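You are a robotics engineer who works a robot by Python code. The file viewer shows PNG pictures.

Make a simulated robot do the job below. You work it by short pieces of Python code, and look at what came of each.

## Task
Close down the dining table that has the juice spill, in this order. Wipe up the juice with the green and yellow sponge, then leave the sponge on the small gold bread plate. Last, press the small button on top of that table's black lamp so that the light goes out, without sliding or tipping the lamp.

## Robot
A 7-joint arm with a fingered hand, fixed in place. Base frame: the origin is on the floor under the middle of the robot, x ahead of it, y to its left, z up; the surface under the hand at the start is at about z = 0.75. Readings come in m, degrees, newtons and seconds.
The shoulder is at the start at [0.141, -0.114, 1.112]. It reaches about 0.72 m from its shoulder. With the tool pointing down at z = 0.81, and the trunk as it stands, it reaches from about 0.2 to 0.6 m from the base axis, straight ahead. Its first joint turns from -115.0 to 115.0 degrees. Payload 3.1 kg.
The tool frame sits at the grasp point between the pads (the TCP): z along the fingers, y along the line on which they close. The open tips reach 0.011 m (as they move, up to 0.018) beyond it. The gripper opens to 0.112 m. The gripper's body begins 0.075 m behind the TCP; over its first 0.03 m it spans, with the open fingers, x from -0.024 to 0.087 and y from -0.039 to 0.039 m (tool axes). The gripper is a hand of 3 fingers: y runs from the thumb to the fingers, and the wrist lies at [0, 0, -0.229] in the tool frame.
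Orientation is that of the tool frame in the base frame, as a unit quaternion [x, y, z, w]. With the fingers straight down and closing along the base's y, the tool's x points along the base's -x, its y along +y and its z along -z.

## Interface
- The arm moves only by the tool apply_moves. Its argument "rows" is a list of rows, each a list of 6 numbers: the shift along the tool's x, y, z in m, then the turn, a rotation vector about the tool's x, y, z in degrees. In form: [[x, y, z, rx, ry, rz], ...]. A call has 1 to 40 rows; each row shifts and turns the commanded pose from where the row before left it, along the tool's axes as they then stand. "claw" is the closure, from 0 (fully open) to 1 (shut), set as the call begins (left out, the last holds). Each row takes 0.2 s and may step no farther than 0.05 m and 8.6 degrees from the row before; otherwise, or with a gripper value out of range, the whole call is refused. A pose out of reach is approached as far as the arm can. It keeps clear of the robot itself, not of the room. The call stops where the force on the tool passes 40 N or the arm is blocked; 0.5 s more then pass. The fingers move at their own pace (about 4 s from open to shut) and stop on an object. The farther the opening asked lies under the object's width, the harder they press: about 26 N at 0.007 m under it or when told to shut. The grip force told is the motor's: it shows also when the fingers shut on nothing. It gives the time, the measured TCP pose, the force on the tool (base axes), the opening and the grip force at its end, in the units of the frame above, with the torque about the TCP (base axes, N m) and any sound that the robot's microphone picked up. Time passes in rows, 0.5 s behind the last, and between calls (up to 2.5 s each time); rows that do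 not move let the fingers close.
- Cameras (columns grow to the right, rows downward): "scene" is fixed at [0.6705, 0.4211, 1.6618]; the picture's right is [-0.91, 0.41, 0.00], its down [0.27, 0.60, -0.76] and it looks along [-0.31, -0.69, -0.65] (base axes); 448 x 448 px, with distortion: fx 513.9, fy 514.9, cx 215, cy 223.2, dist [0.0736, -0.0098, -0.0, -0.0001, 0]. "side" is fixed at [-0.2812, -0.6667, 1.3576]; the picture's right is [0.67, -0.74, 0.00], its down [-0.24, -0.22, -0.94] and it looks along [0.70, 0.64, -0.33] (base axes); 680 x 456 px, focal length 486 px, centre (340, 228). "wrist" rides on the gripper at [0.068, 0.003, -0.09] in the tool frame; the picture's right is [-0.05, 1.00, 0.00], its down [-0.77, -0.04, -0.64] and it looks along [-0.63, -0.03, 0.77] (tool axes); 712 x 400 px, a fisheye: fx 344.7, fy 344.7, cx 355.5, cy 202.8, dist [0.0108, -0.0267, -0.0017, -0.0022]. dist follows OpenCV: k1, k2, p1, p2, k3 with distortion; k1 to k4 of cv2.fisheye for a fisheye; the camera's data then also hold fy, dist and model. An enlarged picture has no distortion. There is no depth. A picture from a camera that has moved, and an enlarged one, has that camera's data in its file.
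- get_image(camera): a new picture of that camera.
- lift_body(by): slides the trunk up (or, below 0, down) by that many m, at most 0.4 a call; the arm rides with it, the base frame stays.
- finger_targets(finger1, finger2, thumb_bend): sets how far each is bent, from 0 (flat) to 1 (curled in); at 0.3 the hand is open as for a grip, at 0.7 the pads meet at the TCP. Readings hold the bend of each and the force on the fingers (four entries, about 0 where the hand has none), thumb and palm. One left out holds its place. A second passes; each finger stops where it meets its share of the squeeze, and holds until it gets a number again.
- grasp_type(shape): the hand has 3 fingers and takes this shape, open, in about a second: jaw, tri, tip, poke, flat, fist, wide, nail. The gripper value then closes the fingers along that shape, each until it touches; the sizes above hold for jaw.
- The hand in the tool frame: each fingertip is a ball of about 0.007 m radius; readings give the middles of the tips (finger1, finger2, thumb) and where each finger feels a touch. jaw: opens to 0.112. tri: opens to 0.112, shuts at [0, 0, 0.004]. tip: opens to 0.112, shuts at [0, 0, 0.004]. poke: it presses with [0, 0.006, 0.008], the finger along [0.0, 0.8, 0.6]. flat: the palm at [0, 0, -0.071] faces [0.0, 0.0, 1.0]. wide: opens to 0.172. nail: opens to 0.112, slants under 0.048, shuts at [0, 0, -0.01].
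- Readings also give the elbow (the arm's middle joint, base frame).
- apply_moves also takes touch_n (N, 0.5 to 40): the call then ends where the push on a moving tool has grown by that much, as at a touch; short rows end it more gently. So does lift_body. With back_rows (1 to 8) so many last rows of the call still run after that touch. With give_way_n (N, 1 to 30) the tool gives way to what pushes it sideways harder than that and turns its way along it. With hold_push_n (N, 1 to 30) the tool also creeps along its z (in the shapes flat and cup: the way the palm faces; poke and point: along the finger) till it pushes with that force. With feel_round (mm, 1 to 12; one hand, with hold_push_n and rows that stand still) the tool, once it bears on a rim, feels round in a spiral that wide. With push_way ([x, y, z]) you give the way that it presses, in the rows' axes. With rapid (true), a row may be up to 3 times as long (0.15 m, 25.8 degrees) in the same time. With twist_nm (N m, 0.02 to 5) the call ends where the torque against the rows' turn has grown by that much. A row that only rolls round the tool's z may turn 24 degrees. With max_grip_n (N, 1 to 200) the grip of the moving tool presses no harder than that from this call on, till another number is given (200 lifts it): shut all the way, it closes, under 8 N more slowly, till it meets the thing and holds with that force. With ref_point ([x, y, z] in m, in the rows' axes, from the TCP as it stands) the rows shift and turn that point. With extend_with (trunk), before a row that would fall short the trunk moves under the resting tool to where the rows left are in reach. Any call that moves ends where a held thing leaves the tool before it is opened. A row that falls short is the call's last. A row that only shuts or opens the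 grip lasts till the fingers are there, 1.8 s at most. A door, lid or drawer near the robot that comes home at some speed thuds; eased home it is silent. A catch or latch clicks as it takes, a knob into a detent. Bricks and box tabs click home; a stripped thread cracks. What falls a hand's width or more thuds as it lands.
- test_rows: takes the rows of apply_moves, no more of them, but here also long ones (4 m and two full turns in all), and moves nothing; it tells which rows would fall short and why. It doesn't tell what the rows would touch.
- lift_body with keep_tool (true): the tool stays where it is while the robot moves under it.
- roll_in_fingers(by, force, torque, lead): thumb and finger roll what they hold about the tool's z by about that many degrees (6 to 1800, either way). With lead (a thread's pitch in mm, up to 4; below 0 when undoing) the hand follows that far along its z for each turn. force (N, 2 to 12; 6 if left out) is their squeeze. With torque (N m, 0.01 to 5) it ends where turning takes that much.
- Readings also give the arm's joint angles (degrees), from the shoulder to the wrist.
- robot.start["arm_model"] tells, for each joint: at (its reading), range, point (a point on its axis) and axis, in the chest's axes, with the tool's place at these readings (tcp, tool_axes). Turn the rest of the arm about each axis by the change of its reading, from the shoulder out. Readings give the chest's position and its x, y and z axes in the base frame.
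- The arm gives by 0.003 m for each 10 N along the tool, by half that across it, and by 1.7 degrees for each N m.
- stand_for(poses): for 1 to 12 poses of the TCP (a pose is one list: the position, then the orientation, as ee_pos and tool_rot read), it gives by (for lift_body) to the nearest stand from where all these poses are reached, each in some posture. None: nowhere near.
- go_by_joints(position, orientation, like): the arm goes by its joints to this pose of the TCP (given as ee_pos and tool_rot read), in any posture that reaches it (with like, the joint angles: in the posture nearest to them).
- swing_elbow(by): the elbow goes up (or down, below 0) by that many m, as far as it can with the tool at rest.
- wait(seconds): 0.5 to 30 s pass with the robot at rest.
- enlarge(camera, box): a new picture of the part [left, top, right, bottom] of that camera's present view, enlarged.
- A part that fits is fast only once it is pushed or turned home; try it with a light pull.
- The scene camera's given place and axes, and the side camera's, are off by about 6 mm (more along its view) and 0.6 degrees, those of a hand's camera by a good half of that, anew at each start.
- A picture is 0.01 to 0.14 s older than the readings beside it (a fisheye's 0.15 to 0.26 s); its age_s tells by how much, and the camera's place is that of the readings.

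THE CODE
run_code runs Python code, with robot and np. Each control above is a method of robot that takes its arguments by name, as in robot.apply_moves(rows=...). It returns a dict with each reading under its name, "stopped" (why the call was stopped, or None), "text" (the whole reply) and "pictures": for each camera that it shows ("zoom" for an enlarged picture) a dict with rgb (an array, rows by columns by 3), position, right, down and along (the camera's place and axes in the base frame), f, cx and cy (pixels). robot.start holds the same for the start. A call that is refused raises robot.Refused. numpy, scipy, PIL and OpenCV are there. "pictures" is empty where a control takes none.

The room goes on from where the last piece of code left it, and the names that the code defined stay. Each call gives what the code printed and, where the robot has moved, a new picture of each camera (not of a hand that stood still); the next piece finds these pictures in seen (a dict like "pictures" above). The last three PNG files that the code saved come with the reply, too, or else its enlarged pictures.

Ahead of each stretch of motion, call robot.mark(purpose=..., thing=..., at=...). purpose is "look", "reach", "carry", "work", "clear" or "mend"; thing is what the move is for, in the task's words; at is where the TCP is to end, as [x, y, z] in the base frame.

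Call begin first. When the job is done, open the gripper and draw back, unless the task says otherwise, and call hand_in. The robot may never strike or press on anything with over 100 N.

Request:
begin()

```text
The code runs in /workdir/runs/start0.
time_s: 0.0
ee_pos: [0.3517, -0.2298, 1.2567]
tool_rot: [0.0, 1.0, 0.0, -0.001]
ft_force: [0.4, -0.3, 0.3]
wrist_torque: [0.0, 0.0, 0.01]
gripper_width: 0.112
gripper_force: 0.0
shape: jaw
bend: [0.3, 0.3, 0.3]
finger forces: [0.1, 0.0, 0.0, 0.0, 0.1, 0.0]
fingertips: [[0.01, 0.0614, 0.0052], [-0.0095, 0.0618, 0.0047], [0.0006, -0.0634, 0.004]]
joint angles: [54.5, -25.6, 3.0, 63.7, 0.0, 113.3, -118.9]
elbow: [0.1832, -0.1333, 1.3663]
trunk travel left (down, up): [-0.709, 0.281]
chest position: [0.0013, 0.0002, 1.1332]
chest axes: [[1.0, 0.0002, -0.0006], [-0.0002, 1.0, 0.0005], [0.0006, -0.0005, 1.0]]
at 0 s; pictures: scene, wrist, side
```

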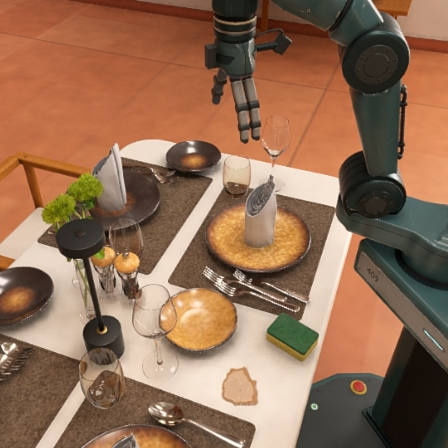

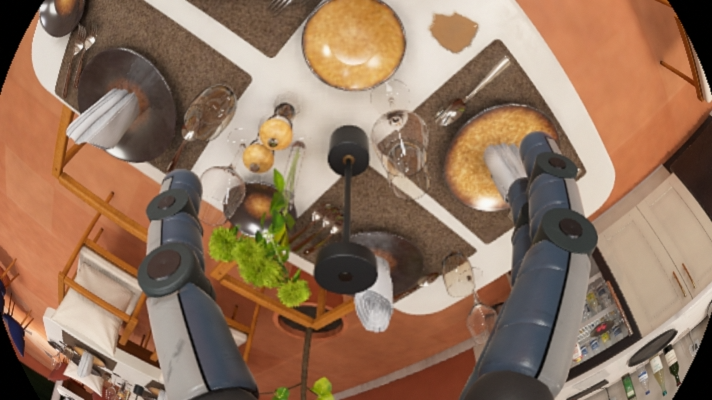

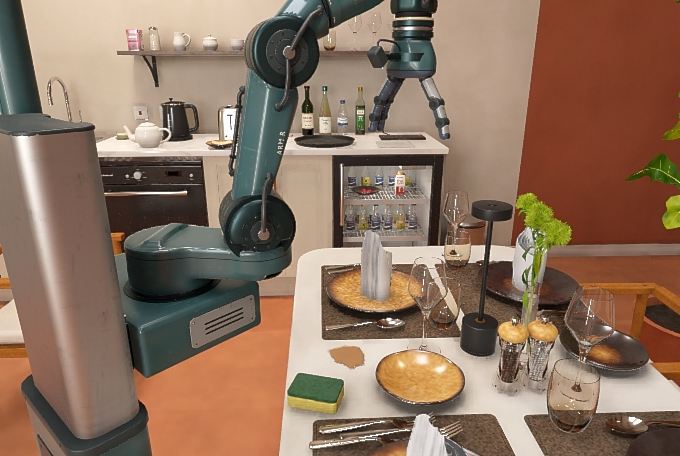

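```python
s=robot.start
for k,v in s.items():
    if k not in('pictures',): print(k,v)
for c,p in s['pictures'].items():
    print(c,{k:(v if k!='rgb' else v.shape) for k,v in p.items()})
from PIL import Image
z1=robot.enlarge(camera='scene',box=[150,270,340,440])
z2=robot.enlarge(camera='side',box=[270,320,480,440])
z3=robot.enlarge(camera='scene',box=[30,190,180,380])
for z in(z1,z2,z3):
    p=z['pictures']['zoom'];print({k:(v if k!='rgb' else v.shape) for k,v in p.items()})
```

```text
stopped None
text time_s: 0.0
ee_pos: [0.3517, -0.2298, 1.2567]
tool_rot: [0.0, 1.0, 0.0, -0.001]
ft_force: [0.4, -0.3, 0.3]
wrist_torque: [0.0, 0.0, 0.01]
gripper_width: 0.112
gripper_force: 0.0
shape: jaw
bend: [0.3, 0.3, 0.3]
finger forces: [0.1, 0.0, 0.0, 0.0, 0.1, 0.0]
fingertips: [[0.01, 0.0614, 0.0052], [-0.0095, 0.0618, 0.0047], [0.0006, -0.0634, 0.004]]
joint angles: [54.5, -25.6, 3.0, 63.7, 0.0, 113.3, -118.9]
elbow: [0.1832, -0.1333, 1.3663]
trunk travel left (down, up): [-0.709, 0.281]
chest position: [0.0013, 0.0002, 1.1332]
chest axes: [[1.0, 0.0002, -0.0006], [-0.0002, 1.0, 0.0005], [0.0006, -0.0005, 1.0]]
time_s 0.0
ee_pos [0.3517, -0.2298, 1.2567]
tool_rot [0.0, 1.0, 0.0, -0.001]
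ft_force [0.4, -0.3, 0.3]
wrist_torque [0.0, 0.0, 0.01]
gripper_width 0.112
gripper_force 0.0
shape jaw
bend [0.3, 0.3, 0.3]
finger forces [0.1, 0.0, 0.0, 0.0, 0.1, 0.0]
fingertips [[0.01, 0.0614, 0.0052], [-0.0095, 0.0618, 0.0047], [0.0006, -0.0634, 0.004]]
joint angles [54.5, -25.6, 3.0, 63.7, 0.0, 113.3, -118.9]
elbow [0.1832, -0.1333, 1.3663]
trunk travel left (down, up) [-0.709, 0.281]
chest position [0.0013, 0.0002, 1.1332]
chest axes [[1.0, 0.0002, -0.0006], [-0.0002, 1.0, 0.0005], [0.0006, -0.0005, 1.0]]
arm_model {'at': [54.49, -25.56, 2.98, 63.72, 0.0, 113.3, -118.94], 'range': [[-112.0, 112.0], [-135.0, 135.0], [-18.0, 155.0], [2.0, 147.0], [-164.0, 164.0], [-115.0, 115.0], [-172.0, 172.0]], 'point': [[0.0594, 0.0005, -0.0999], [0.1406, -0.1134, -0.0198], [0.1406, -0.1134, 0.0002], [0.1804, -0.1354, 0.2337], [0.2272, -0.1612, 0.2932], [0.3514, -0.2299, 0.3544], [0.3514, -0.2299, 0.2844]], 'axis': [[0.0006, -0.0005, -1.0], [0.0006, -0.0005, -1.0], [0.4838, 0.8752, -0.0001], [0.4838, 0.8752, -0.0001], [0.8035, -0.4442, 0.3963], [0.4838, 0.8752, -0.0002], [0.0006, -0.0006, -1.0]], 'slides': [False, False, False, False, False, False, False], 'tcp': [0.3515, -0.23, 0.1257], 'tool_axes': [[-1.0, -0.0001, -0.0006], [-0.0001, 1.0, -0.0006], [0.0006, -0.0006, -1.0]]}
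scene {'position': array([0.6705, 0.4211, 1.6618]), 'right': array([-0.9136,  0.4067,  0.    ]), 'down': array([ 0.2662,  0.598 , -0.756 ]), 'along': array([-0.3074, -0.6906, -0.6546]), 'f': 513.9, 'cx': 215.0, 'cy': 223.2, 'fy': 514.9, 'dist': array([ 0.0736, -0.0098, -0.    , -0.0001,  0.    ]), 'model': 'radial', 'age_s': 0.104, 'rgb': (448, 448, 3)}
wrist {'position': array([ 0.2841, -0.2275,  1.3472]), 'right': array([4.580e-02, 9.989e-01, 4.000e-04]), 'down': array([ 0.7705, -0.0355,  0.6365]), 'along': array([ 0.6358, -0.0289, -0.7713]), 'f': 344.7, 'cx': 355.5, 'cy': 202.8, 'fy': 344.7, 'dist': array([ 0.0108, -0.0267, -0.0017, -0.0022]), 'model': 'fisheye', 'age_s': 0.239, 'rgb': (400, 712, 3)}
side {'position': array([-0.2812, -0.6667,  1.3576]), 'right': array([ 0.6747, -0.7381,  0.    ]), 'down': array([-0.2421, -0.2213, -0.9447]), 'along': array([ 0.6972,  0.6374, -0.3281]), 'f': 485.5, 'cx': 340.0, 'cy': 228.0, 'age_s': 0.083, 'rgb': (456, 680, 3)}
{'position': array([0.6705, 0.4211, 1.6618]), 'right': array([-0.9136,  0.4067,  0.    ]), 'down': array([ 0.2662,  0.598 , -0.756 ]), 'along': array([-0.3074, -0.6906, -0.6546]), 'f': 1216.2, 'cx': 153.5, 'cy': -83.9, 'age_s': 0.104, 'rgb': (448, 448, 3)}
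{'position': array([-0.2812, -0.6667,  1.3576]), 'right': array([ 0.6747, -0.7381,  0.    ]), 'down': array([-0.2421, -0.2213, -0.9447]), 'along': array([ 0.6972,  0.6374, -0.3281]), 'f': 1572.0, 'cx': 226.7, 'cy': -264.2, 'age_s': 0.083, 'rgb': (456, 680, 3)}
{'position': array([0.6705, 0.4211, 1.6618]), 'right': array([-0.9136,  0.4067,  0.    ]), 'down': array([ 0.2662,  0.598 , -0.756 ]), 'along': array([-0.3074, -0.6906, -0.6546]), 'f': 1221.0, 'cx': 482.9, 'cy': 78.5, 'age_s': 0.104, 'rgb': (448, 448, 3)}
at 0 s; pictures: 002_zoom.png, 003_zoom.png, 004_zoom.png
```

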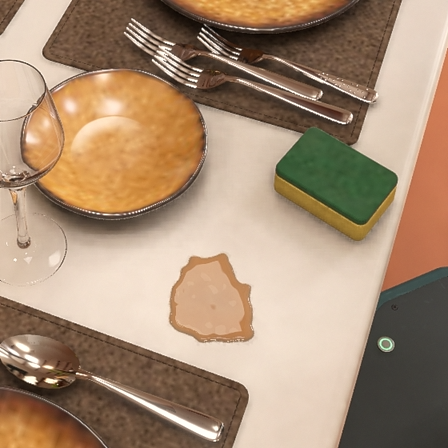

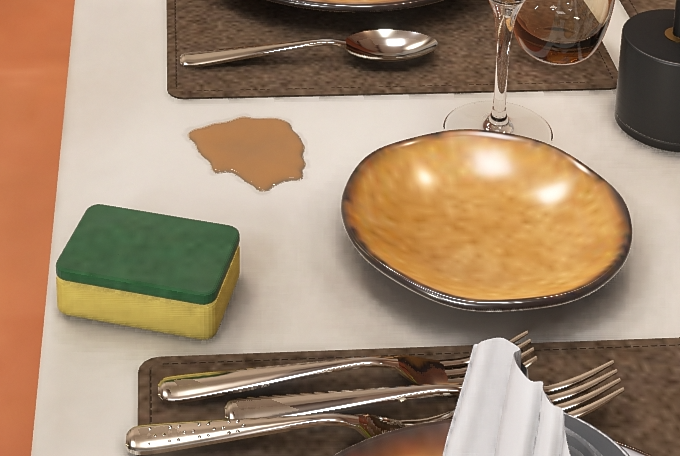

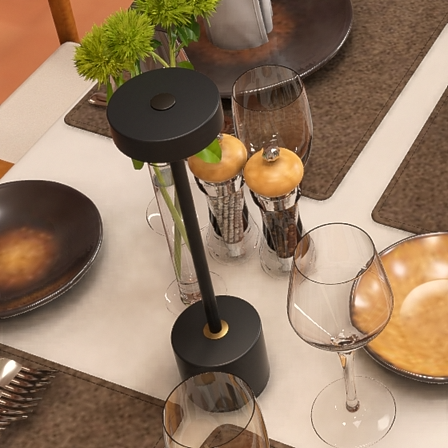

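```python
import cv2
from scipy.spatial.transform import Rotation as Rot
def ray(p,u,v):
    f=p['f'];fy=p.get('fy',f)
    K=np.array([[f,0,p['cx']],[0,fy,p['cy']],[0,0,1.]])
    pt=np.array([[[u,v]]],float)
    if p.get('model')=='fisheye':
        x,y=cv2.fisheye.undistortPoints(pt,K,np.array(p['dist'],float))[0,0]
    elif 'dist' in p:
        x,y=cv2.undistortPoints(pt,K,np.array(p['dist'],float))[0,0]
    else: x,y=(u-p['cx'])/f,(v-p['cy'])/fy
    d=x*np.array(p['right'])+y*np.array(p['down'])+np.array(p['along'])
    return np.array(p['position'],float),d/np.linalg.norm(d)
def onz(p,u,v,z):
    o,d=ray(p,u,v);return o+d*(z-o[2])/d[2]
def tri(*obs):
    A=np.zeros((3,3));b=np.zeros(3);R=[]
    for p,u,v in obs:
        o,d=ray(p,u,v);M=np.eye(3)-np.outer(d,d);A+=M;b+=M@o;R.append((o,M))
    x=np.linalg.solve(A,b)
    return x.round(4),[round(float(np.linalg.norm(M@(x-o))),4) for o,M in R]
def proj(p,X):
    X=np.atleast_2d(np.array(X,float))-np.array(p['position'])
    c=np.stack([X@p['right'],X@p['down'],X@p['along']],1)
    f=p['f'];fy=p.get('fy',f)
    K=np.array([[f,0,p['cx']],[0,fy,p['cy']],[0,0,1.]])
    if p.get('model')=='fisheye':
        return cv2.fisheye.projectPoints(c[None],np.zeros(3),np.zeros(3),K,np.array(p['dist'],float))[0][0]
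    d=np.array(p['dist'],float) if 'dist' in p else np.zeros(5)
    return cv2.projectPoints(c,np.zeros(3),np.zeros(3),K,d)[0][:,0]
Z1,Z2,Z3=[z['pictures']['zoom'] for z in(z1,z2,z3)]
def zoom(cam,box): return robot.enlarge(camera=cam,box=box)['pictures']['zoom']
A1=zoom('scene',[255,300,330,375])
A2=zoom('side',[260,355,373,431])
A3=zoom('wrist',[280,0,500,124])
```

```text
at 0 s; pictures: 005_zoom.png, 006_zoom.png, 007_zoom.png
```

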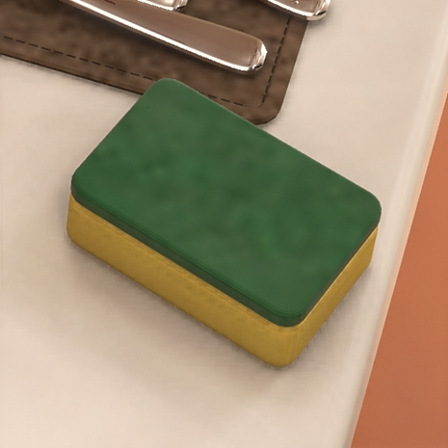

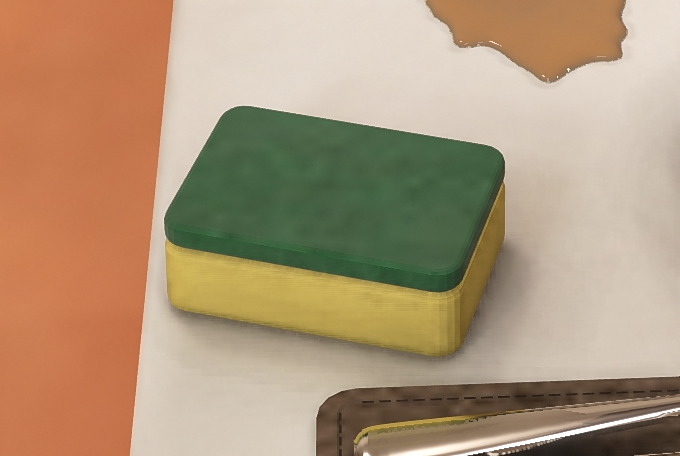

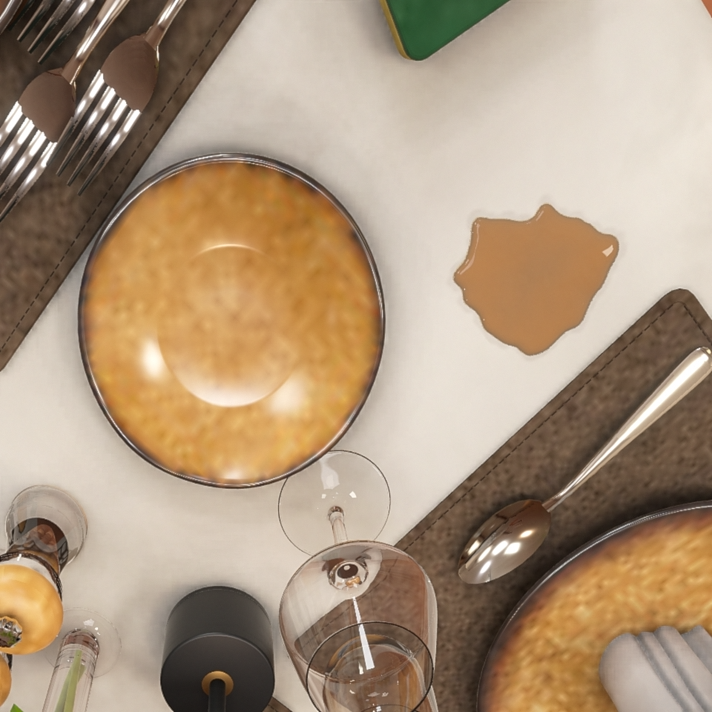

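```python
for a,b in [((295,325),(231,102)),((388,200),(157,225)),((160,73),(455,280)),((64,185),(512,149))]:
    print('sponge',tri((A1,*a),(A2,*b)), onz(A1,*a,0.78).round(4), onz(A2,*b,0.78).round(4))
print(onz(A3,413,65,0.78))
for w,a,b in [((618,243),(253,337),(189,135)),((547,205),(250,287),(217,171)),((476,218),(225,254),(263,190)),((455,277),(192,257),(302,178)),((533,354),(170,320),(283,120))]:
    print('spill',tri((A3,*w),(Z1,*a),(Z2,*b)),onz(A3,*w,.75).round(4),onz(Z1,*a,.75).round(4),onz(Z2,*b,.75).round(4))
L1=zoom('scene',[45,200,120,275])
L2=zoom('side',[440,175,553,251])
L3=zoom('wrist',[290,215,400,325])
```

```text
sponge (array([ 0.2563, -0.0659,  0.7819]), [0.0005, 0.0005]) [ 0.2557 -0.0673  0.78  ] [ 0.2576 -0.0637  0.78  ]
sponge (array([ 0.199 , -0.0961,  0.7827]), [0.0015, 0.0015]) [ 0.1987 -0.0986  0.78  ] [ 0.2001 -0.0924  0.78  ]
sponge (array([ 0.2432, -0.1788,  0.7813]), [0.0015, 0.0015]) [ 0.2436 -0.1808  0.78  ] [ 0.2431 -0.1769  0.78  ]
sponge (array([ 0.2999, -0.1493,  0.7816]), [0.0004, 0.0004]) [ 0.2994 -0.1506  0.78  ] [ 0.3011 -0.1477  0.78  ]
[ 0.30024308 -0.14282262  0.78      ]
spill (array([ 0.3831, -0.0234,  0.7519]), [0.0044, 0.0025, 0.0034]) [ 0.3847 -0.0182  0.75  ] [ 0.3819 -0.0271  0.75  ] [ 0.3815 -0.026   0.75  ]
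spill (array([ 0.3641, -0.0658,  0.752 ]), [0.0043, 0.0021, 0.0032]) [ 0.3647 -0.0608  0.75  ] [ 0.3628 -0.0692  0.75  ] [ 0.3639 -0.0683  0.75  ]
spill (array([ 0.3685, -0.1029,  0.7522]), [0.0036, 0.0022, 0.0025]) [ 0.369  -0.0987  0.75  ] [ 0.3677 -0.1067  0.75  ] [ 0.3686 -0.1042  0.75  ]
spill (array([ 0.3963, -0.1119,  0.7517]), [0.0042, 0.0024, 0.003]) [ 0.3974 -0.1073  0.75  ] [ 0.3951 -0.1157  0.75  ] [ 0.3955 -0.1144  0.75  ]
spill (array([ 0.4382, -0.0622,  0.7546]), [0.0044, 0.0036, 0.0034]) [ 0.4405 -0.0564  0.75  ] [ 0.4375 -0.0687  0.75  ] [ 0.4386 -0.0614  0.75  ]
at 0 s; pictures: 008_zoom.png, 009_zoom.png, 010_zoom.png
```

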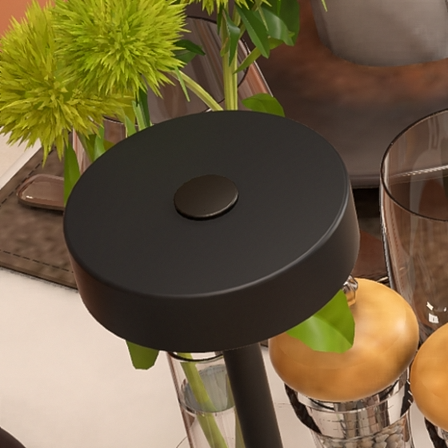

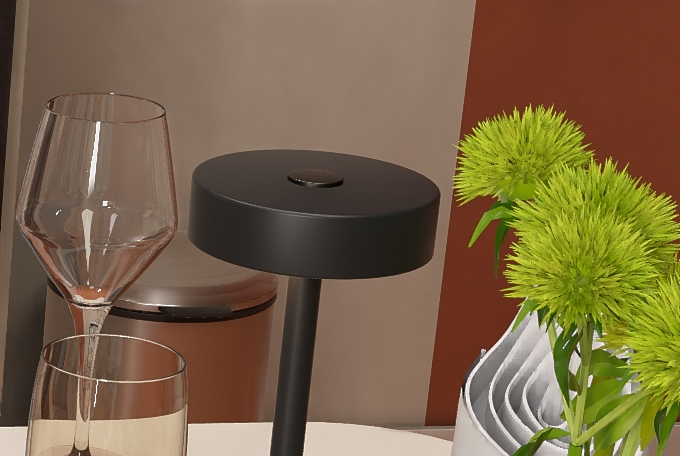

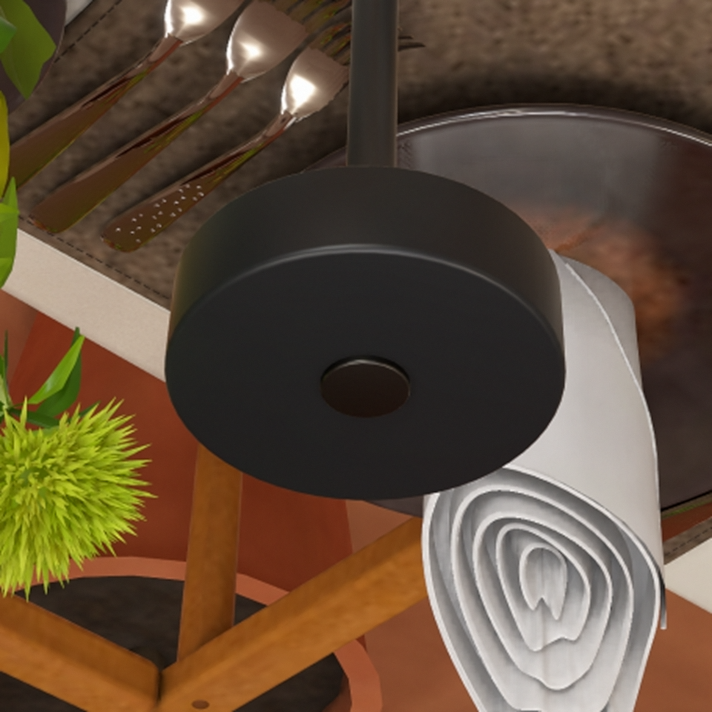

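```python
print('button',tri((L1,206,195),(L2,316,176),(L3,365,389)), tri((L1,206,195),(L2,316,176)))
P=s['pictures']
def topview(p,z,x0=0.1,x1=0.8,y0=-0.5,y1=0.2,res=0.001):
    xs=np.arange(x1,x0,-res);ys=np.arange(y1,y0,-res)
    X,Y=np.meshgrid(xs,ys,indexing='ij')
    uv=proj(p,np.stack([X.ravel(),Y.ravel(),np.full(X.size,z)],1)).reshape(*X.shape,2).astype(np.float32)
    im=cv2.remap(np.ascontiguousarray(p['rgb']),uv[...,0],uv[...,1],cv2.INTER_CUBIC)
    st=0.05
    for x in np.arange(np.ceil(x0/st)*st,x1,st):
        r=int(round((x1-x)/res));cv2.line(im,(0,r),(im.shape[1],r),(0,120,255),1);cv2.putText(im,'%.2f'%x,(2,r-2),0,0.35,(0,0,255))
    for y in np.arange(np.ceil(y0/st)*st,y1,st):
        c=int(round((y1-y)/res));cv2.line(im,(c,0),(c,im.shape[0]),(0,120,255),1);cv2.putText(im,'%.2f'%y,(c+2,10),0,0.35,(0,0,255))
    return im
Image.fromarray(topview(P['scene'],0.752)).save('top_scene.png')
Image.fromarray(topview(P['wrist'],0.752)).save('top_wrist.png')
# plate
print('plate rim ctr',tri((A3,232,321),(Z1,114,143),(Z2,487,219)))
print('plate bottom',onz(A3,231,325,0.757))
print('glass foot',tri((A3,335,508),(Z1,22,240),(Z2,498,128)))
print('glass rim',tri((P['scene'],152,298),(P['side'],428,262),(P['wrist'],401,148)))
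print('lamp base top',tri((P['scene'],102,331),(P['side'],481,318),(P['wrist'],349,160)))
print('napkin top',tri((P['scene'],271,177),(P['side'],422,415)))
print('flower',tri((P['scene'],86,188),(P['side'],553,232),(P['wrist'],225,243)))
print('flower2',tri((P['scene'],57,211),(P['side'],528,202),(P['wrist'],293,292)))
for uv in [(232,153),(385,320),(232,488),(79,320)]: print(onz(A3,*uv,0.78))
for uv in [(231,244),(305,325),(231,406),(158,325)]: print(onz(A3,*uv,0.757))
```

```text
button (array([ 0.6176, -0.2575,  1.0838]), [0.0019, 0.0031, 0.0033]) (array([ 0.6159, -0.2608,  1.0825]), [0.0004, 0.0004])
plate rim ctr (array([ 0.4136, -0.2397,  0.771 ]), [0.006, 0.0026, 0.0035])
plate bottom [ 0.41492297 -0.23581056  0.757     ]
glass foot (array([ 0.5249, -0.1794,  0.7593]), [0.0061, 0.0052, 0.0044])
glass rim (array([ 0.5215, -0.1785,  0.9594]), [0.0047, 0.0035, 0.0066])
lamp base top (array([ 0.6177, -0.2573,  0.8221]), [0.0016, 0.0043, 0.0031])
napkin top (array([ 0.1464, -0.4191,  0.9517]), [0.0065, 0.0065])
flower (array([ 0.5729, -0.4   ,  1.0677]), [0.0018, 0.0019, 0.0023])
flower2 (array([ 0.6391, -0.3223,  1.0925]), [0.0016, 0.0021, 0.0016])
[ 0.33097999 -0.23113747  0.78      ]
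[ 0.41121826 -0.14992745  0.78      ]
[ 0.50202333 -0.23936267  0.78      ]
[ 0.40342025 -0.31967936  0.78      ]
[ 0.37418296 -0.23382347  0.757     ]
[ 0.4168915  -0.19296009  0.757     ]
[ 0.46000904 -0.23800963  0.757     ]
[ 0.41298116 -0.27807953  0.757     ]
at 0 s; pictures: top_scene.png, top_wrist.png
```

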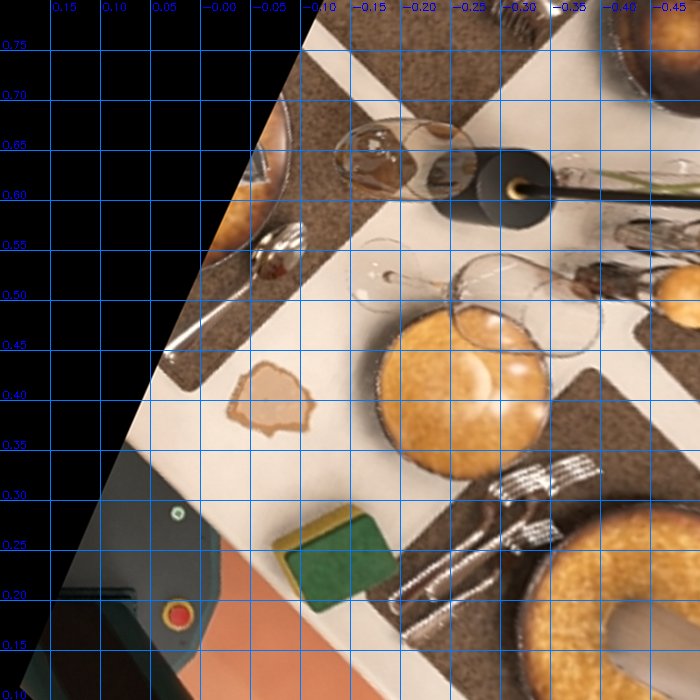

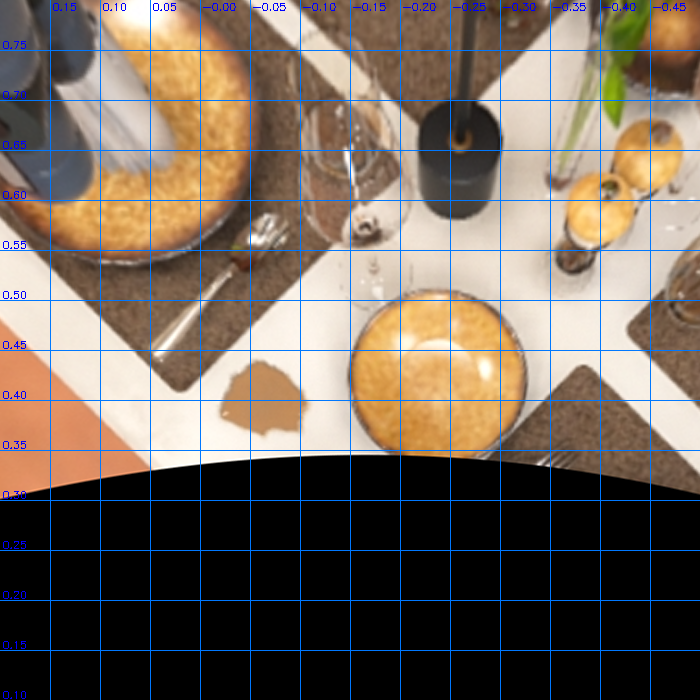

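```python
from scipy.spatial.transform import Slerp
def Rdown(yaw):  # yaw: direction of tool y in the base, degrees
    a=np.radians(yaw);y=np.array([np.cos(a),np.sin(a),0]);z=np.array([0,0,-1.]);x=np.cross(y,z)
    return Rot.from_matrix(np.stack([x,y,z],1))
def rows_from(poses):
    rows=[]
    for (p0,R0),(p1,R1) in zip(poses[:-1],poses[1:]):
        rows.append([float(v) for v in list(R0.inv().apply(np.array(p1)-np.array(p0)))+list((R0.inv()*R1).as_rotvec(degrees=True))])
    return rows
def bez(ctrl,R0,R1,n,ease=True,rot_end=1.0):
    ctrl=[np.array(c,float) for c in ctrl];sl=Slerp([0,1],Rot.concatenate([R0,R1]));out=[]
    ts=np.linspace(0,1,400);pts=[]
    for t in ts:
        c=ctrl
        while len(c)>1:c=[a*(1-t)+b*t for a,b in zip(c[:-1],c[1:])]
        pts.append(c[0])
    pts=np.array(pts);L=np.r_[0,np.cumsum(np.linalg.norm(np.diff(pts,axis=0),axis=1))];L=L/L[-1] if L[-1]>0 else ts
    for i in range(n+1):
        t=i/n
        if ease:t=0.25*t+0.75*(0.5-0.5*np.cos(np.pi*t))
        t=min(max(t,0),1)
        out.append((np.array([np.interp(t,L,pts[:,k]) for k in range(3)]),sl(min(1,t/rot_end))))
    return out
def pose(r): return np.array(r['ee_pos'],float),Rot.from_quat(r['tool_rot'])
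def brief(r):
    for k in('stopped','time_s','ee_pos','tool_rot','ft_force','wrist_torque','gripper_width','gripper_force','fingertips','finger forces','joint angles','elbow','chest position'): print(k,r.get(k))
last=s
p0,R0=pose(s)
Rs=Rdown(27.7);S=np.array([0.2496,-0.1215,0.777])
path=bez([p0,[0.27,-0.14,1.1],S+[0,0,0.2],S+[0,0,0.09]],R0,Rs,16)
rows=rows_from(path)
print(robot.test_rows(rows=rows+[[0,0,0.045,0,0,0]]*2)['text'])
q=list(Rs.as_quat())
print(robot.stand_for(poses=[list(S)+q,[0.4,-0.068,0.777]+q,[0.412,-0.24,0.785]+q])['text'])
print(robot.stand_for(poses=[[0.617,-0.259,1.09]+q])['text'])
```

```text
every row is in reach
fingertips at the last pose, as now bent (base frame): [[0.302, -0.085, 0.773], [0.311, -0.103, 0.773], [0.196, -0.152, 0.773]]
by: 0.0
by: None
at 0 s; pictures: scene, wrist, side
```

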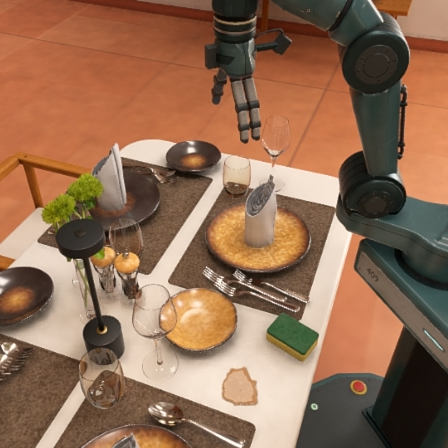

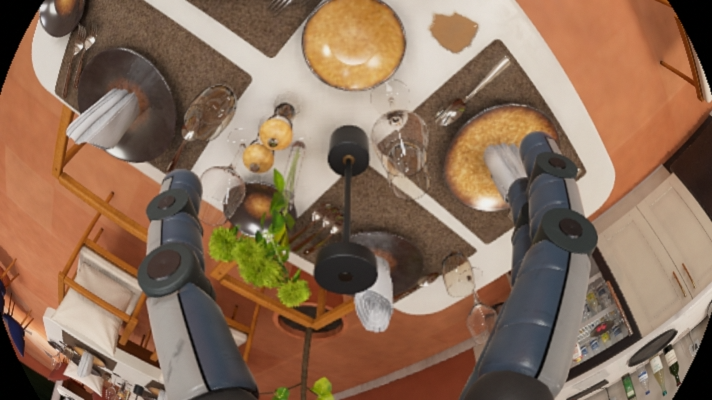

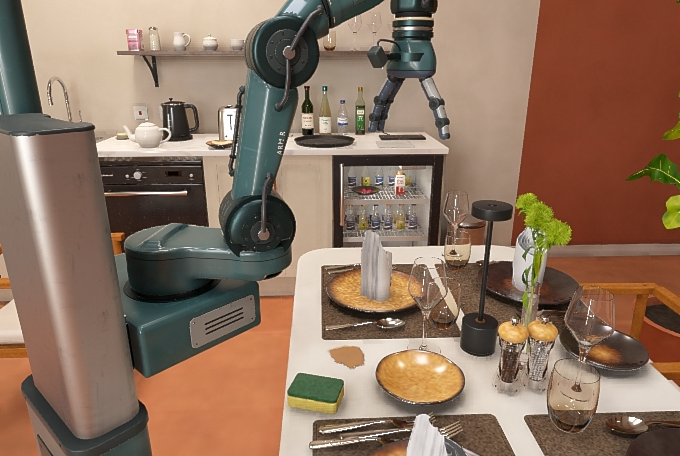

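```python
path=bez([p0,[0.32,-0.16,1.08],S+[0.01,0,0.19],S+[0,0,0.075]],R0,Rs,16)
rows=rows_from(path)
print(np.abs(rows).max(0))
t=robot.test_rows(rows=rows);print(t['text'])
if 'every row' in t['text']:
    robot.mark(purpose='reach',thing='green and yellow sponge',at=[float(v) for v in S])
    last=robot.apply_moves(rows=rows,claw=0.1);brief(last)
```

```text
[0.0148328  0.00928144 0.0354387  0.00553123 0.00915116 5.53123323]
every row is in reach
fingertips at the last pose, as now bent (base frame): [[0.301, -0.085, 0.847], [0.311, -0.102, 0.847], [0.195, -0.152, 0.848]]
stopped None
time_s 3.7
ee_pos [0.2506, -0.1229, 0.8515]
tool_rot [0.515, 0.857, 0.0, -0.001]
ft_force [0.0, 0.3, 0.3]
wrist_torque [-0.01, 0.02, -0.01]
gripper_width 0.0999
gripper_force 0.0
fingertips [[0.0097, 0.057, 0.0039], [-0.0099, 0.0567, 0.0044], [0.0001, -0.0573, 0.0043]]
finger forces [0.0, 0.1, 0.1, 0.1, 0.0, 0.0]
joint angles [101.3, -105.1, 35.6, 139.0, 0.0, 5.5, -24.2]
elbow [0.1934, -0.1241, 1.3057]
chest position [0.0, -0.0013, 1.1318]
at 4 s; pictures: scene, wrist, side
```

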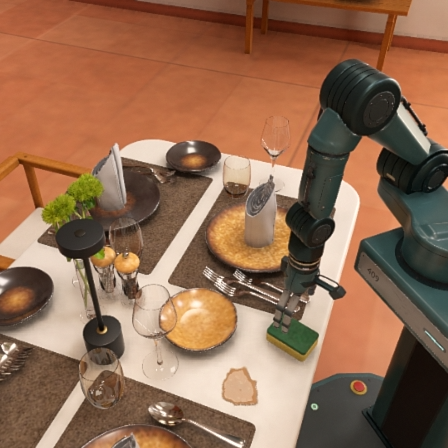

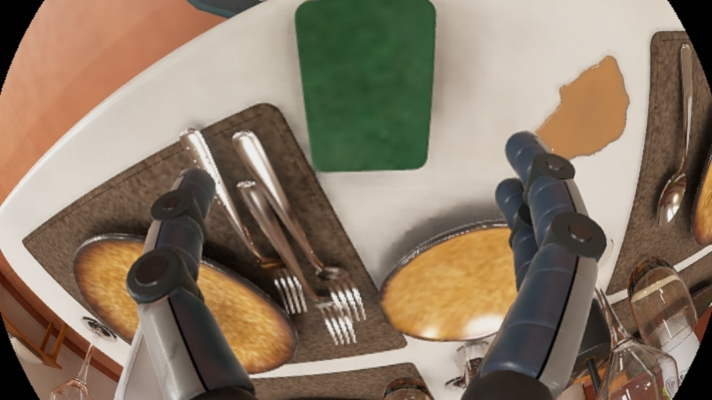

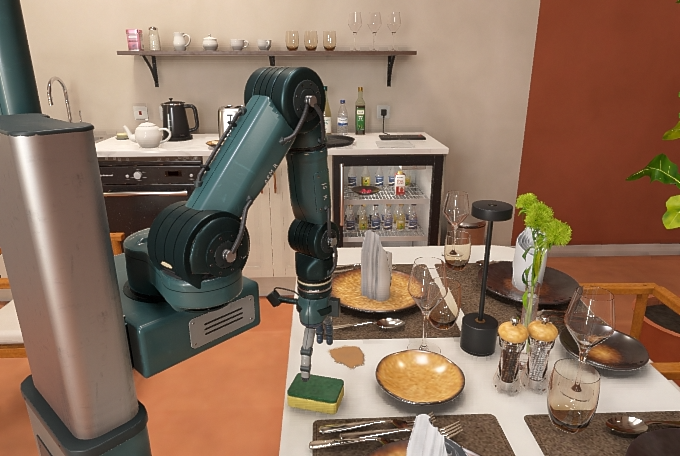

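```python
W1=seen['wrist'];H1=dict(seen)
def greenmask(rgb):
    h=cv2.cvtColor(np.ascontiguousarray(rgb),cv2.COLOR_RGB2HSV)
    return ((h[...,0]>40)&(h[...,0]<90)&(h[...,1]>70)&(h[...,2]>20)).astype(np.uint8)
m=greenmask(W1['rgb']);c=max(cv2.findContours(m,cv2.RETR_EXTERNAL,cv2.CHAIN_APPROX_NONE)[0],key=cv2.contourArea)[:,0]
for z in(0.779,0.782):
    pts=np.array([onz(W1,u,v,z)[:2] for u,v in c])
    print(z,cv2.minAreaRect((pts*1000).astype(np.float32)))
for w0,w1 in [((618,243),(612,56)),((547,205),(559,88)),((533,354),(624,131))]:
    print(tri((A3,*w0),(W1,*w1)),onz(W1,*w1,.751))
p,R=pose(last)
tips=p+R.apply(np.array(last['fingertips']))
print(proj(W1,tips))
B1=zoom('side',[260,310,410,411]);B2=zoom('scene',[250,280,335,365])
print(proj(B1,tips),proj(B2,tips))
Image.fromarray(topview(W1,0.751,0.15,0.55,-0.33,0.07,0.0005)).save('top_w1.png')
Image.fromarray(B1['rgb']).save('b1.png');Image.fromarray(B2['rgb']).save('b2.png')
```

```text
0.779 ((252.38975524902344, -114.58245086669922), (63.81867980957031, 93.61971282958984), 27.8310604095459)
0.782 ((251.8003387451172, -113.59327697753906), (62.63173294067383, 91.87849426269531), 27.8310604095459)
(array([ 0.3844, -0.0183,  0.7525]), [0.0007, 0.0007]) [ 0.38605034 -0.01724854  0.751     ]
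(array([ 0.3646, -0.0609,  0.7501]), [0.0001, 0.0001]) [ 0.3638408  -0.06103534  0.751     ]
(array([ 0.4416, -0.0537,  0.7491]), [0.0024, 0.0024]) [ 0.44080981 -0.05157732  0.751     ]
[[524.00589219 156.88724736]
 [510.72300642 200.61135897]
 [200.55542405 191.17013996]]
[[274.4672753  128.87238876]
 [318.36633392 136.55638573]
 [212.61409551 291.26473532]] [[182.76141372 278.82835314]
 [138.1021455  252.67768966]
 [317.27946009  80.84460794]]
at 4 s; pictures: top_w1.png, b1.png, b2.png
```

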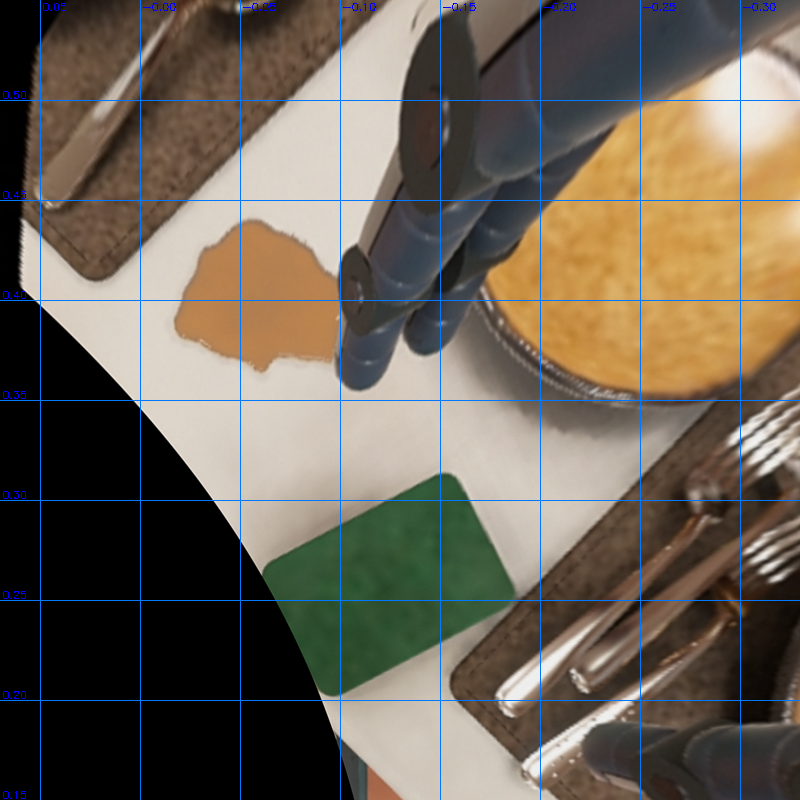

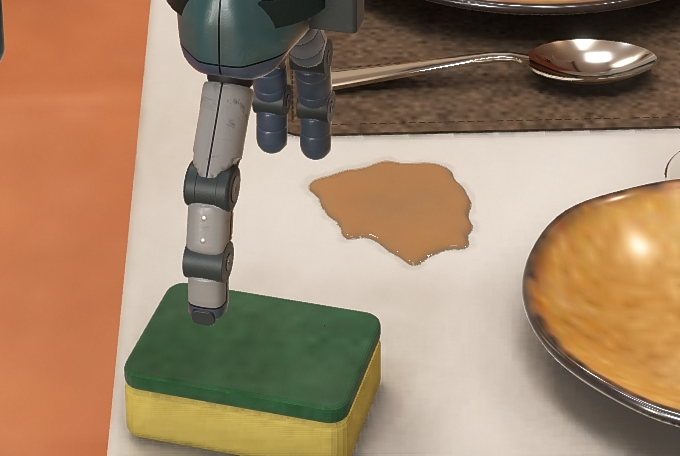

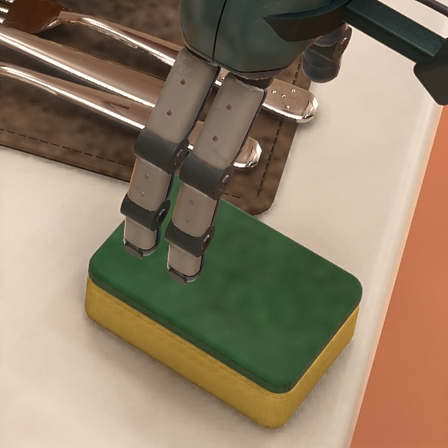

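```python
S=np.array([0.253,-0.1168,0.7715])
p,R=pose(last)
rows=rows_from(bez([p,S+[0,0,0.04],S],R,Rs,6))
robot.mark(purpose='reach',thing='green and yellow sponge',at=[float(v) for v in S])
last=robot.apply_moves(rows=rows,claw=0.2);brief(last)
if last['stopped'] is None and np.linalg.norm(last['ft_force'])<3:
    last=robot.apply_moves(rows=[[0]*6],claw=1.0,max_grip_n=15);print(last['text'])
```

```text
stopped None
time_s 5.3
ee_pos [0.2534, -0.1179, 0.7725]
tool_rot [0.52, 0.854, -0.001, 0.001]
ft_force [-0.2, -0.5, -0.9]
wrist_torque [0.0, -0.02, 0.01]
gripper_width 0.0874
gripper_force 0.0
fingertips [[0.0094, 0.0505, 0.0042], [-0.01, 0.0502, 0.0032], [0.0, -0.0523, 0.004]]
finger forces [0.0, 0.1, 0.1, 0.1, 0.0, 0.0]
joint angles [94.2, -100.8, 57.5, 134.0, 1.0, -11.7, -21.9]
elbow [0.2636, -0.1151, 1.2314]
chest position [0.0005, -0.0012, 1.1318]
time_s: 10.6
ee_pos: [0.2532, -0.1178, 0.7727]
tool_rot: [0.519, 0.855, -0.001, 0.003]
ft_force: [-0.2, -1.0, 0.1]
mean force: [0.22, 0.05, 0.33]
wrist_torque: [-0.01, 0.01, 0.03]
gripper_width: 0.0286
gripper_force: 14.6
shape: jaw
bend: [0.71, 0.71, 0.51]
finger forces: [0.1, 0.0, 0.1, 0.1, 0.1, 0.0]
fingertips: [[0.0099, 0.0056, 0.0022], [-0.0099, 0.0065, 0.0028], [0.0004, -0.0345, 0.003]]
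joint angles: [94.3, -100.9, 57.5, 134.0, 1.1, -11.7, -22.0]
elbow: [0.2636, -0.1151, 1.2314]
joints allow a turn about the tool's z of: [210.0, -150.0]
trunk travel left (down, up): [-0.709, 0.281]
chest position: [0.0002, -0.0012, 1.1318]
chest axes: [[1.0, 0.0, -0.0002], [0.0, 1.0, 0.0003], [0.0002, -0.0003, 1.0]]
at 11 s; pictures: scene, wrist, side
```

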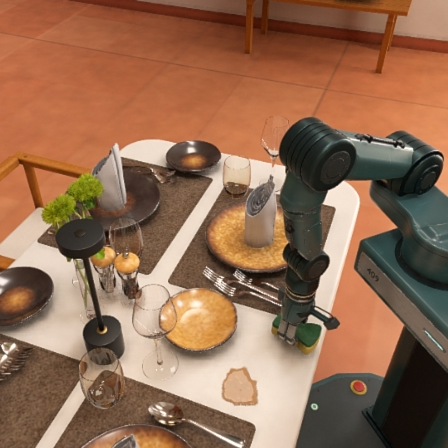

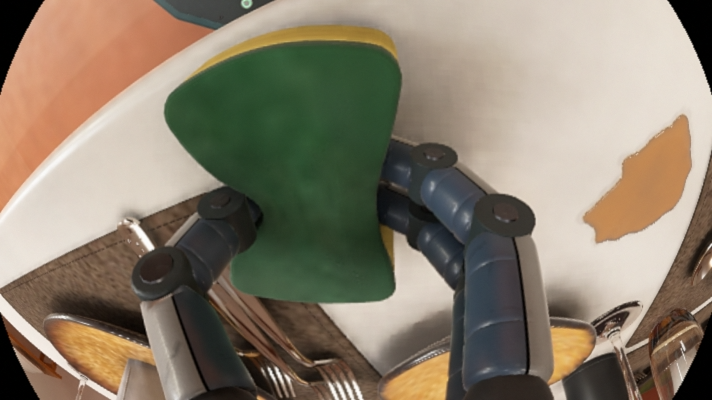

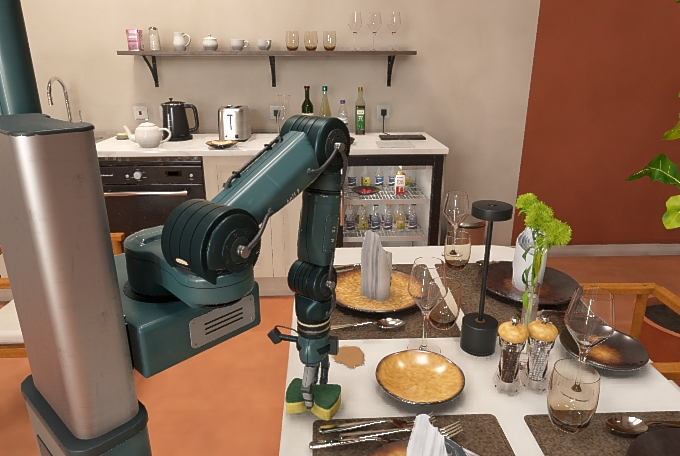

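```python
B1=zoom('side',[255,345,385,432]);B2=zoom('scene',[255,290,340,375])
```

```text
at 11 s; pictures: 023_zoom.png, 024_zoom.png
```

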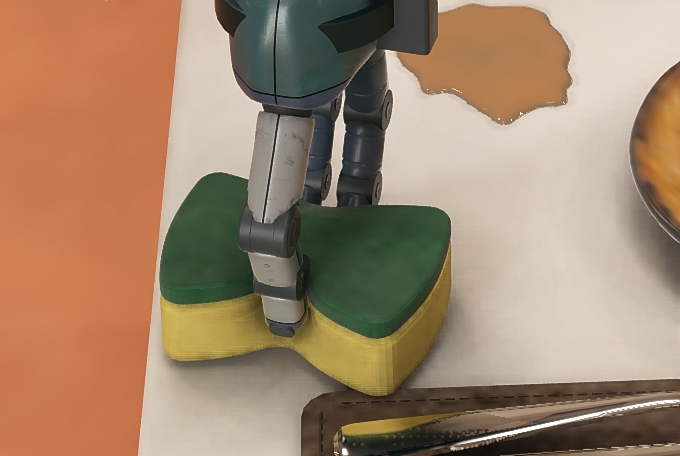

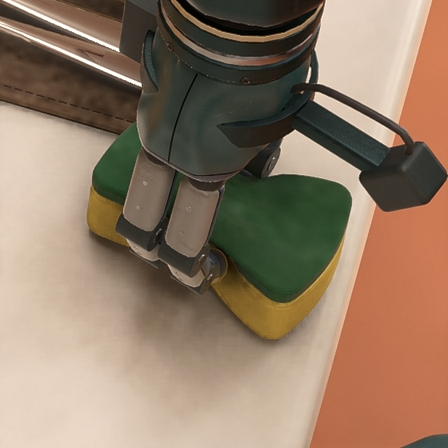

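```python
robot.mark(purpose='reach',thing='green and yellow sponge',at=[float(v) for v in S])
last=robot.apply_moves(rows=[[0]*6],claw=0.59);brief(last)
B1=zoom('side',[255,345,385,432]);B2=zoom('scene',[255,290,340,375])
```

```text
stopped None
time_s 12.1
ee_pos [0.2534, -0.1178, 0.7726]
tool_rot [0.519, 0.855, 0.0, 0.003]
ft_force [-0.8, -0.1, 0.5]
wrist_torque [0.02, 0.01, 0.01]
gripper_width 0.0371
gripper_force 5.6
fingertips [[0.0098, 0.0229, 0.0027], [-0.011, 0.024, 0.0023], [0.0, -0.0253, 0.0036]]
finger forces [0.0, 0.0, 0.0, 0.2, 0.0, 0.1]
joint angles [94.3, -100.9, 57.5, 134.0, 1.1, -11.8, -21.9]
elbow [0.2636, -0.1151, 1.2314]
chest position [0.0003, -0.0012, 1.1318]
at 12 s; pictures: scene, wrist, side, 026_zoom.png, 027_zoom.png
```

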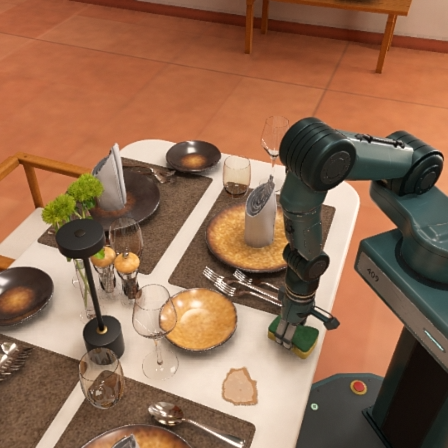

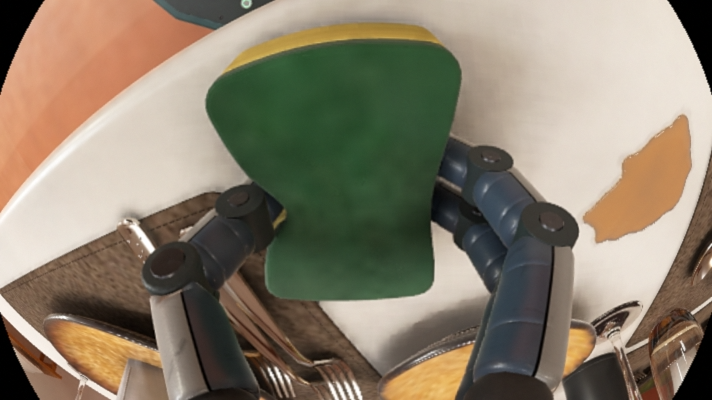

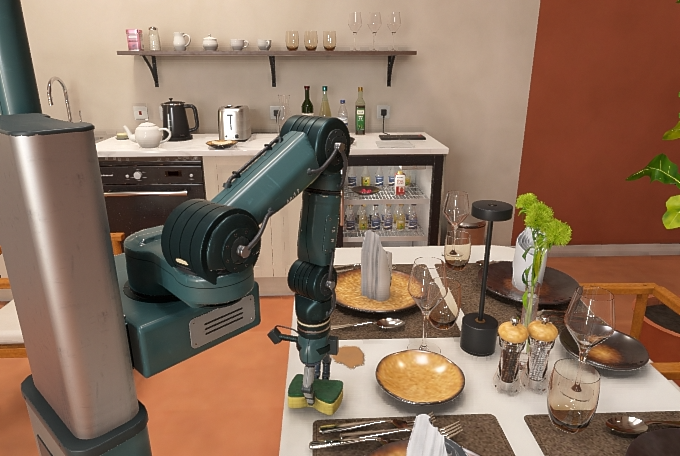

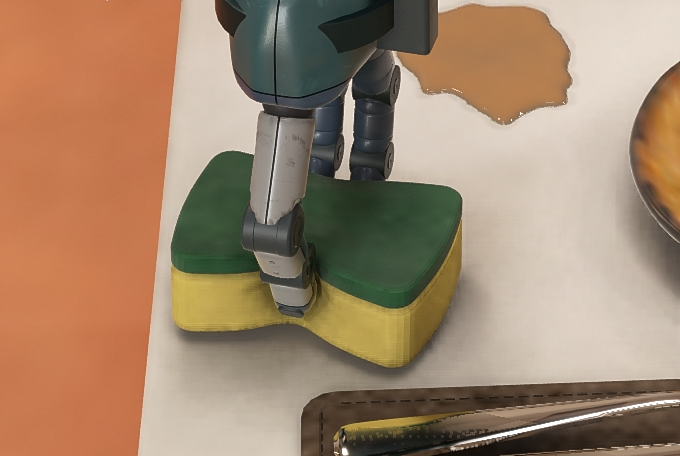

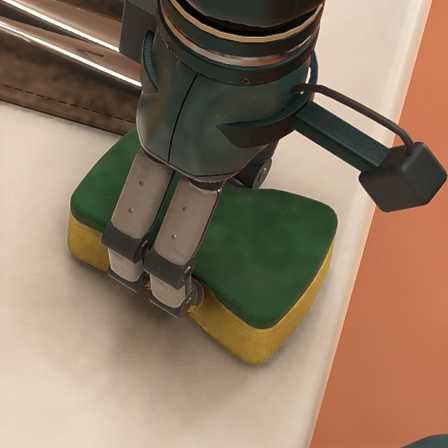

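```python
p,R=pose(last)
Wa=np.array([0.335,-0.101,0.7715]);Ra=Rdown(35)
rows=rows_from(bez([p,p+[0.005,0,0.03],Wa+[-0.01,0,0.03],Wa],R,Ra,10))
t=robot.test_rows(rows=rows+[[0,0.1,0,0,0,-10]]);print(t['text'])
robot.mark(purpose='carry',thing='green and yellow sponge to the juice spill',at=[float(v) for v in Wa])
last=robot.apply_moves(rows=rows);brief(last)
B1=zoom('side',[280,320,410,407]);B2=zoom('scene',[200,315,300,415])
```

```text
every row is in reach
fingertips at the last pose, as now bent (base frame): [[0.427, -0.019, 0.768], [0.441, -0.033, 0.768], [0.4, -0.06, 0.768]]
stopped None
time_s 14.6
ee_pos [0.335, -0.1003, 0.7705]
tool_rot [0.464, 0.886, -0.001, -0.001]
ft_force [-0.6, 0.8, 2.0]
wrist_torque [-0.01, 0.01, -0.01]
gripper_width 0.0446
gripper_force 0.6
fingertips [[0.0099, 0.0273, 0.0048], [-0.0096, 0.0271, 0.0051], [-0.0008, -0.0332, 0.004]]
finger forces [0.1, 0.0, 0.0, 0.0, 0.0, 0.0]
joint angles [81.8, -90.4, 58.7, 119.6, -1.3, 1.9, -24.7]
elbow [0.2954, -0.1062, 1.2238]
chest position [0.0004, -0.001, 1.1319]
at 15 s; pictures: scene, wrist, side, 031_zoom.png, 032_zoom.png
```

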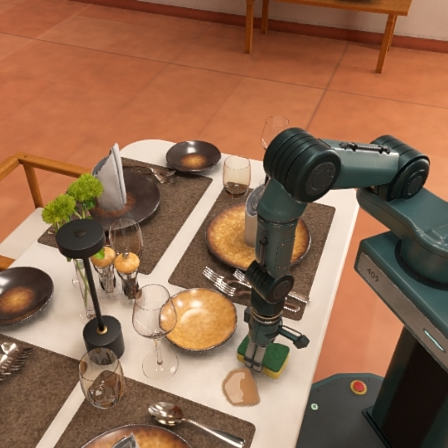

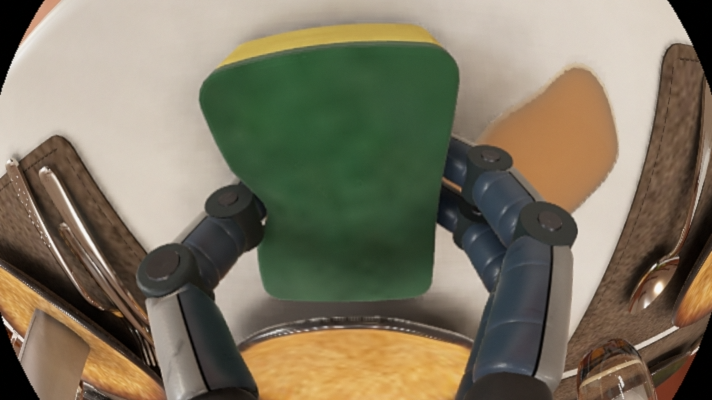

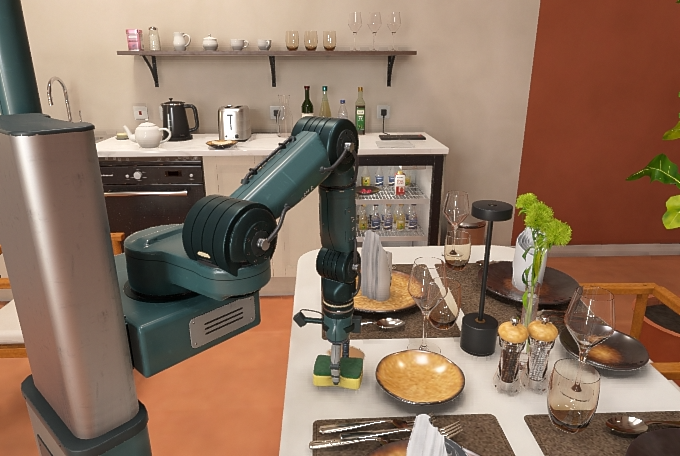

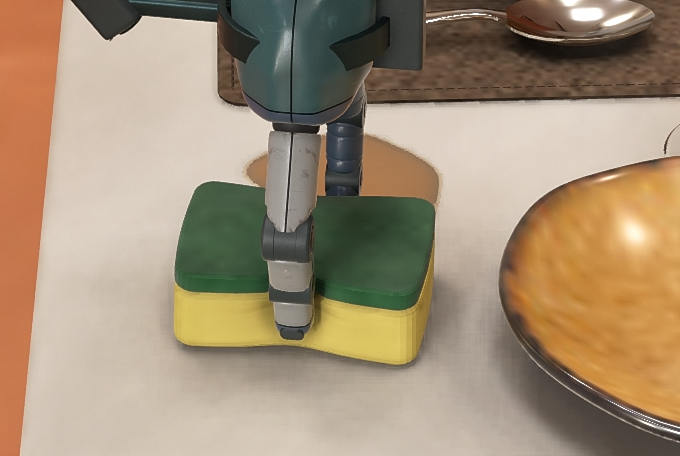

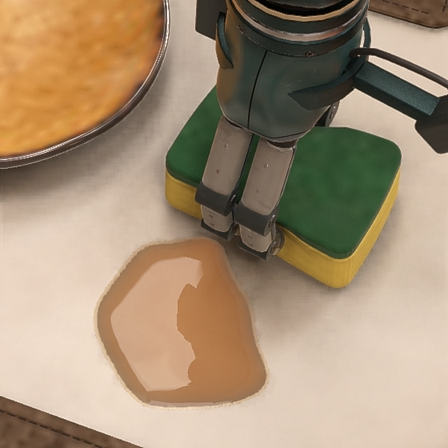

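```python
p,R=pose(last)
Wb=np.array([0.415,-0.042,p[2]]);Rb=Rdown(45)
Wm=p+(Wb-p)*0.62;Rm=Rdown(41)
rows=[[0]*6]*2+rows_from(bez([p,Wm],Ra,Rm,14,ease=False))
robot.mark(purpose='work',thing='wipe the juice with the sponge',at=[float(v) for v in Wb])
last=robot.apply_moves(rows=rows,claw=0.67,hold_push_n=3);brief(last)
B1=zoom('side',[280,320,410,407]);B2=zoom('scene',[195,325,295,425])
```

```text
stopped None
time_s 19.5
ee_pos [0.3842, -0.0644, 0.7678]
tool_rot [0.414, 0.91, -0.001, -0.001]
ft_force [-0.7, -1.3, 2.7]
wrist_torque [0.0, -0.01, 0.0]
gripper_width 0.0337
gripper_force 3.8
fingertips [[0.01, 0.0204, 0.0049], [-0.0098, 0.0206, 0.0034], [0.0001, -0.0273, 0.0037]]
finger forces [0.0, 0.1, 0.0, 0.0, 0.0, 0.0]
joint angles [70.9, -84.8, 61.0, 110.9, 0.0, 8.2, -27.1]
elbow [0.3217, -0.0774, 1.2179]
chest position [-0.0002, 0.0005, 1.1319]
at 20 s; pictures: scene, wrist, side, 035_zoom.png, 036_zoom.png
```

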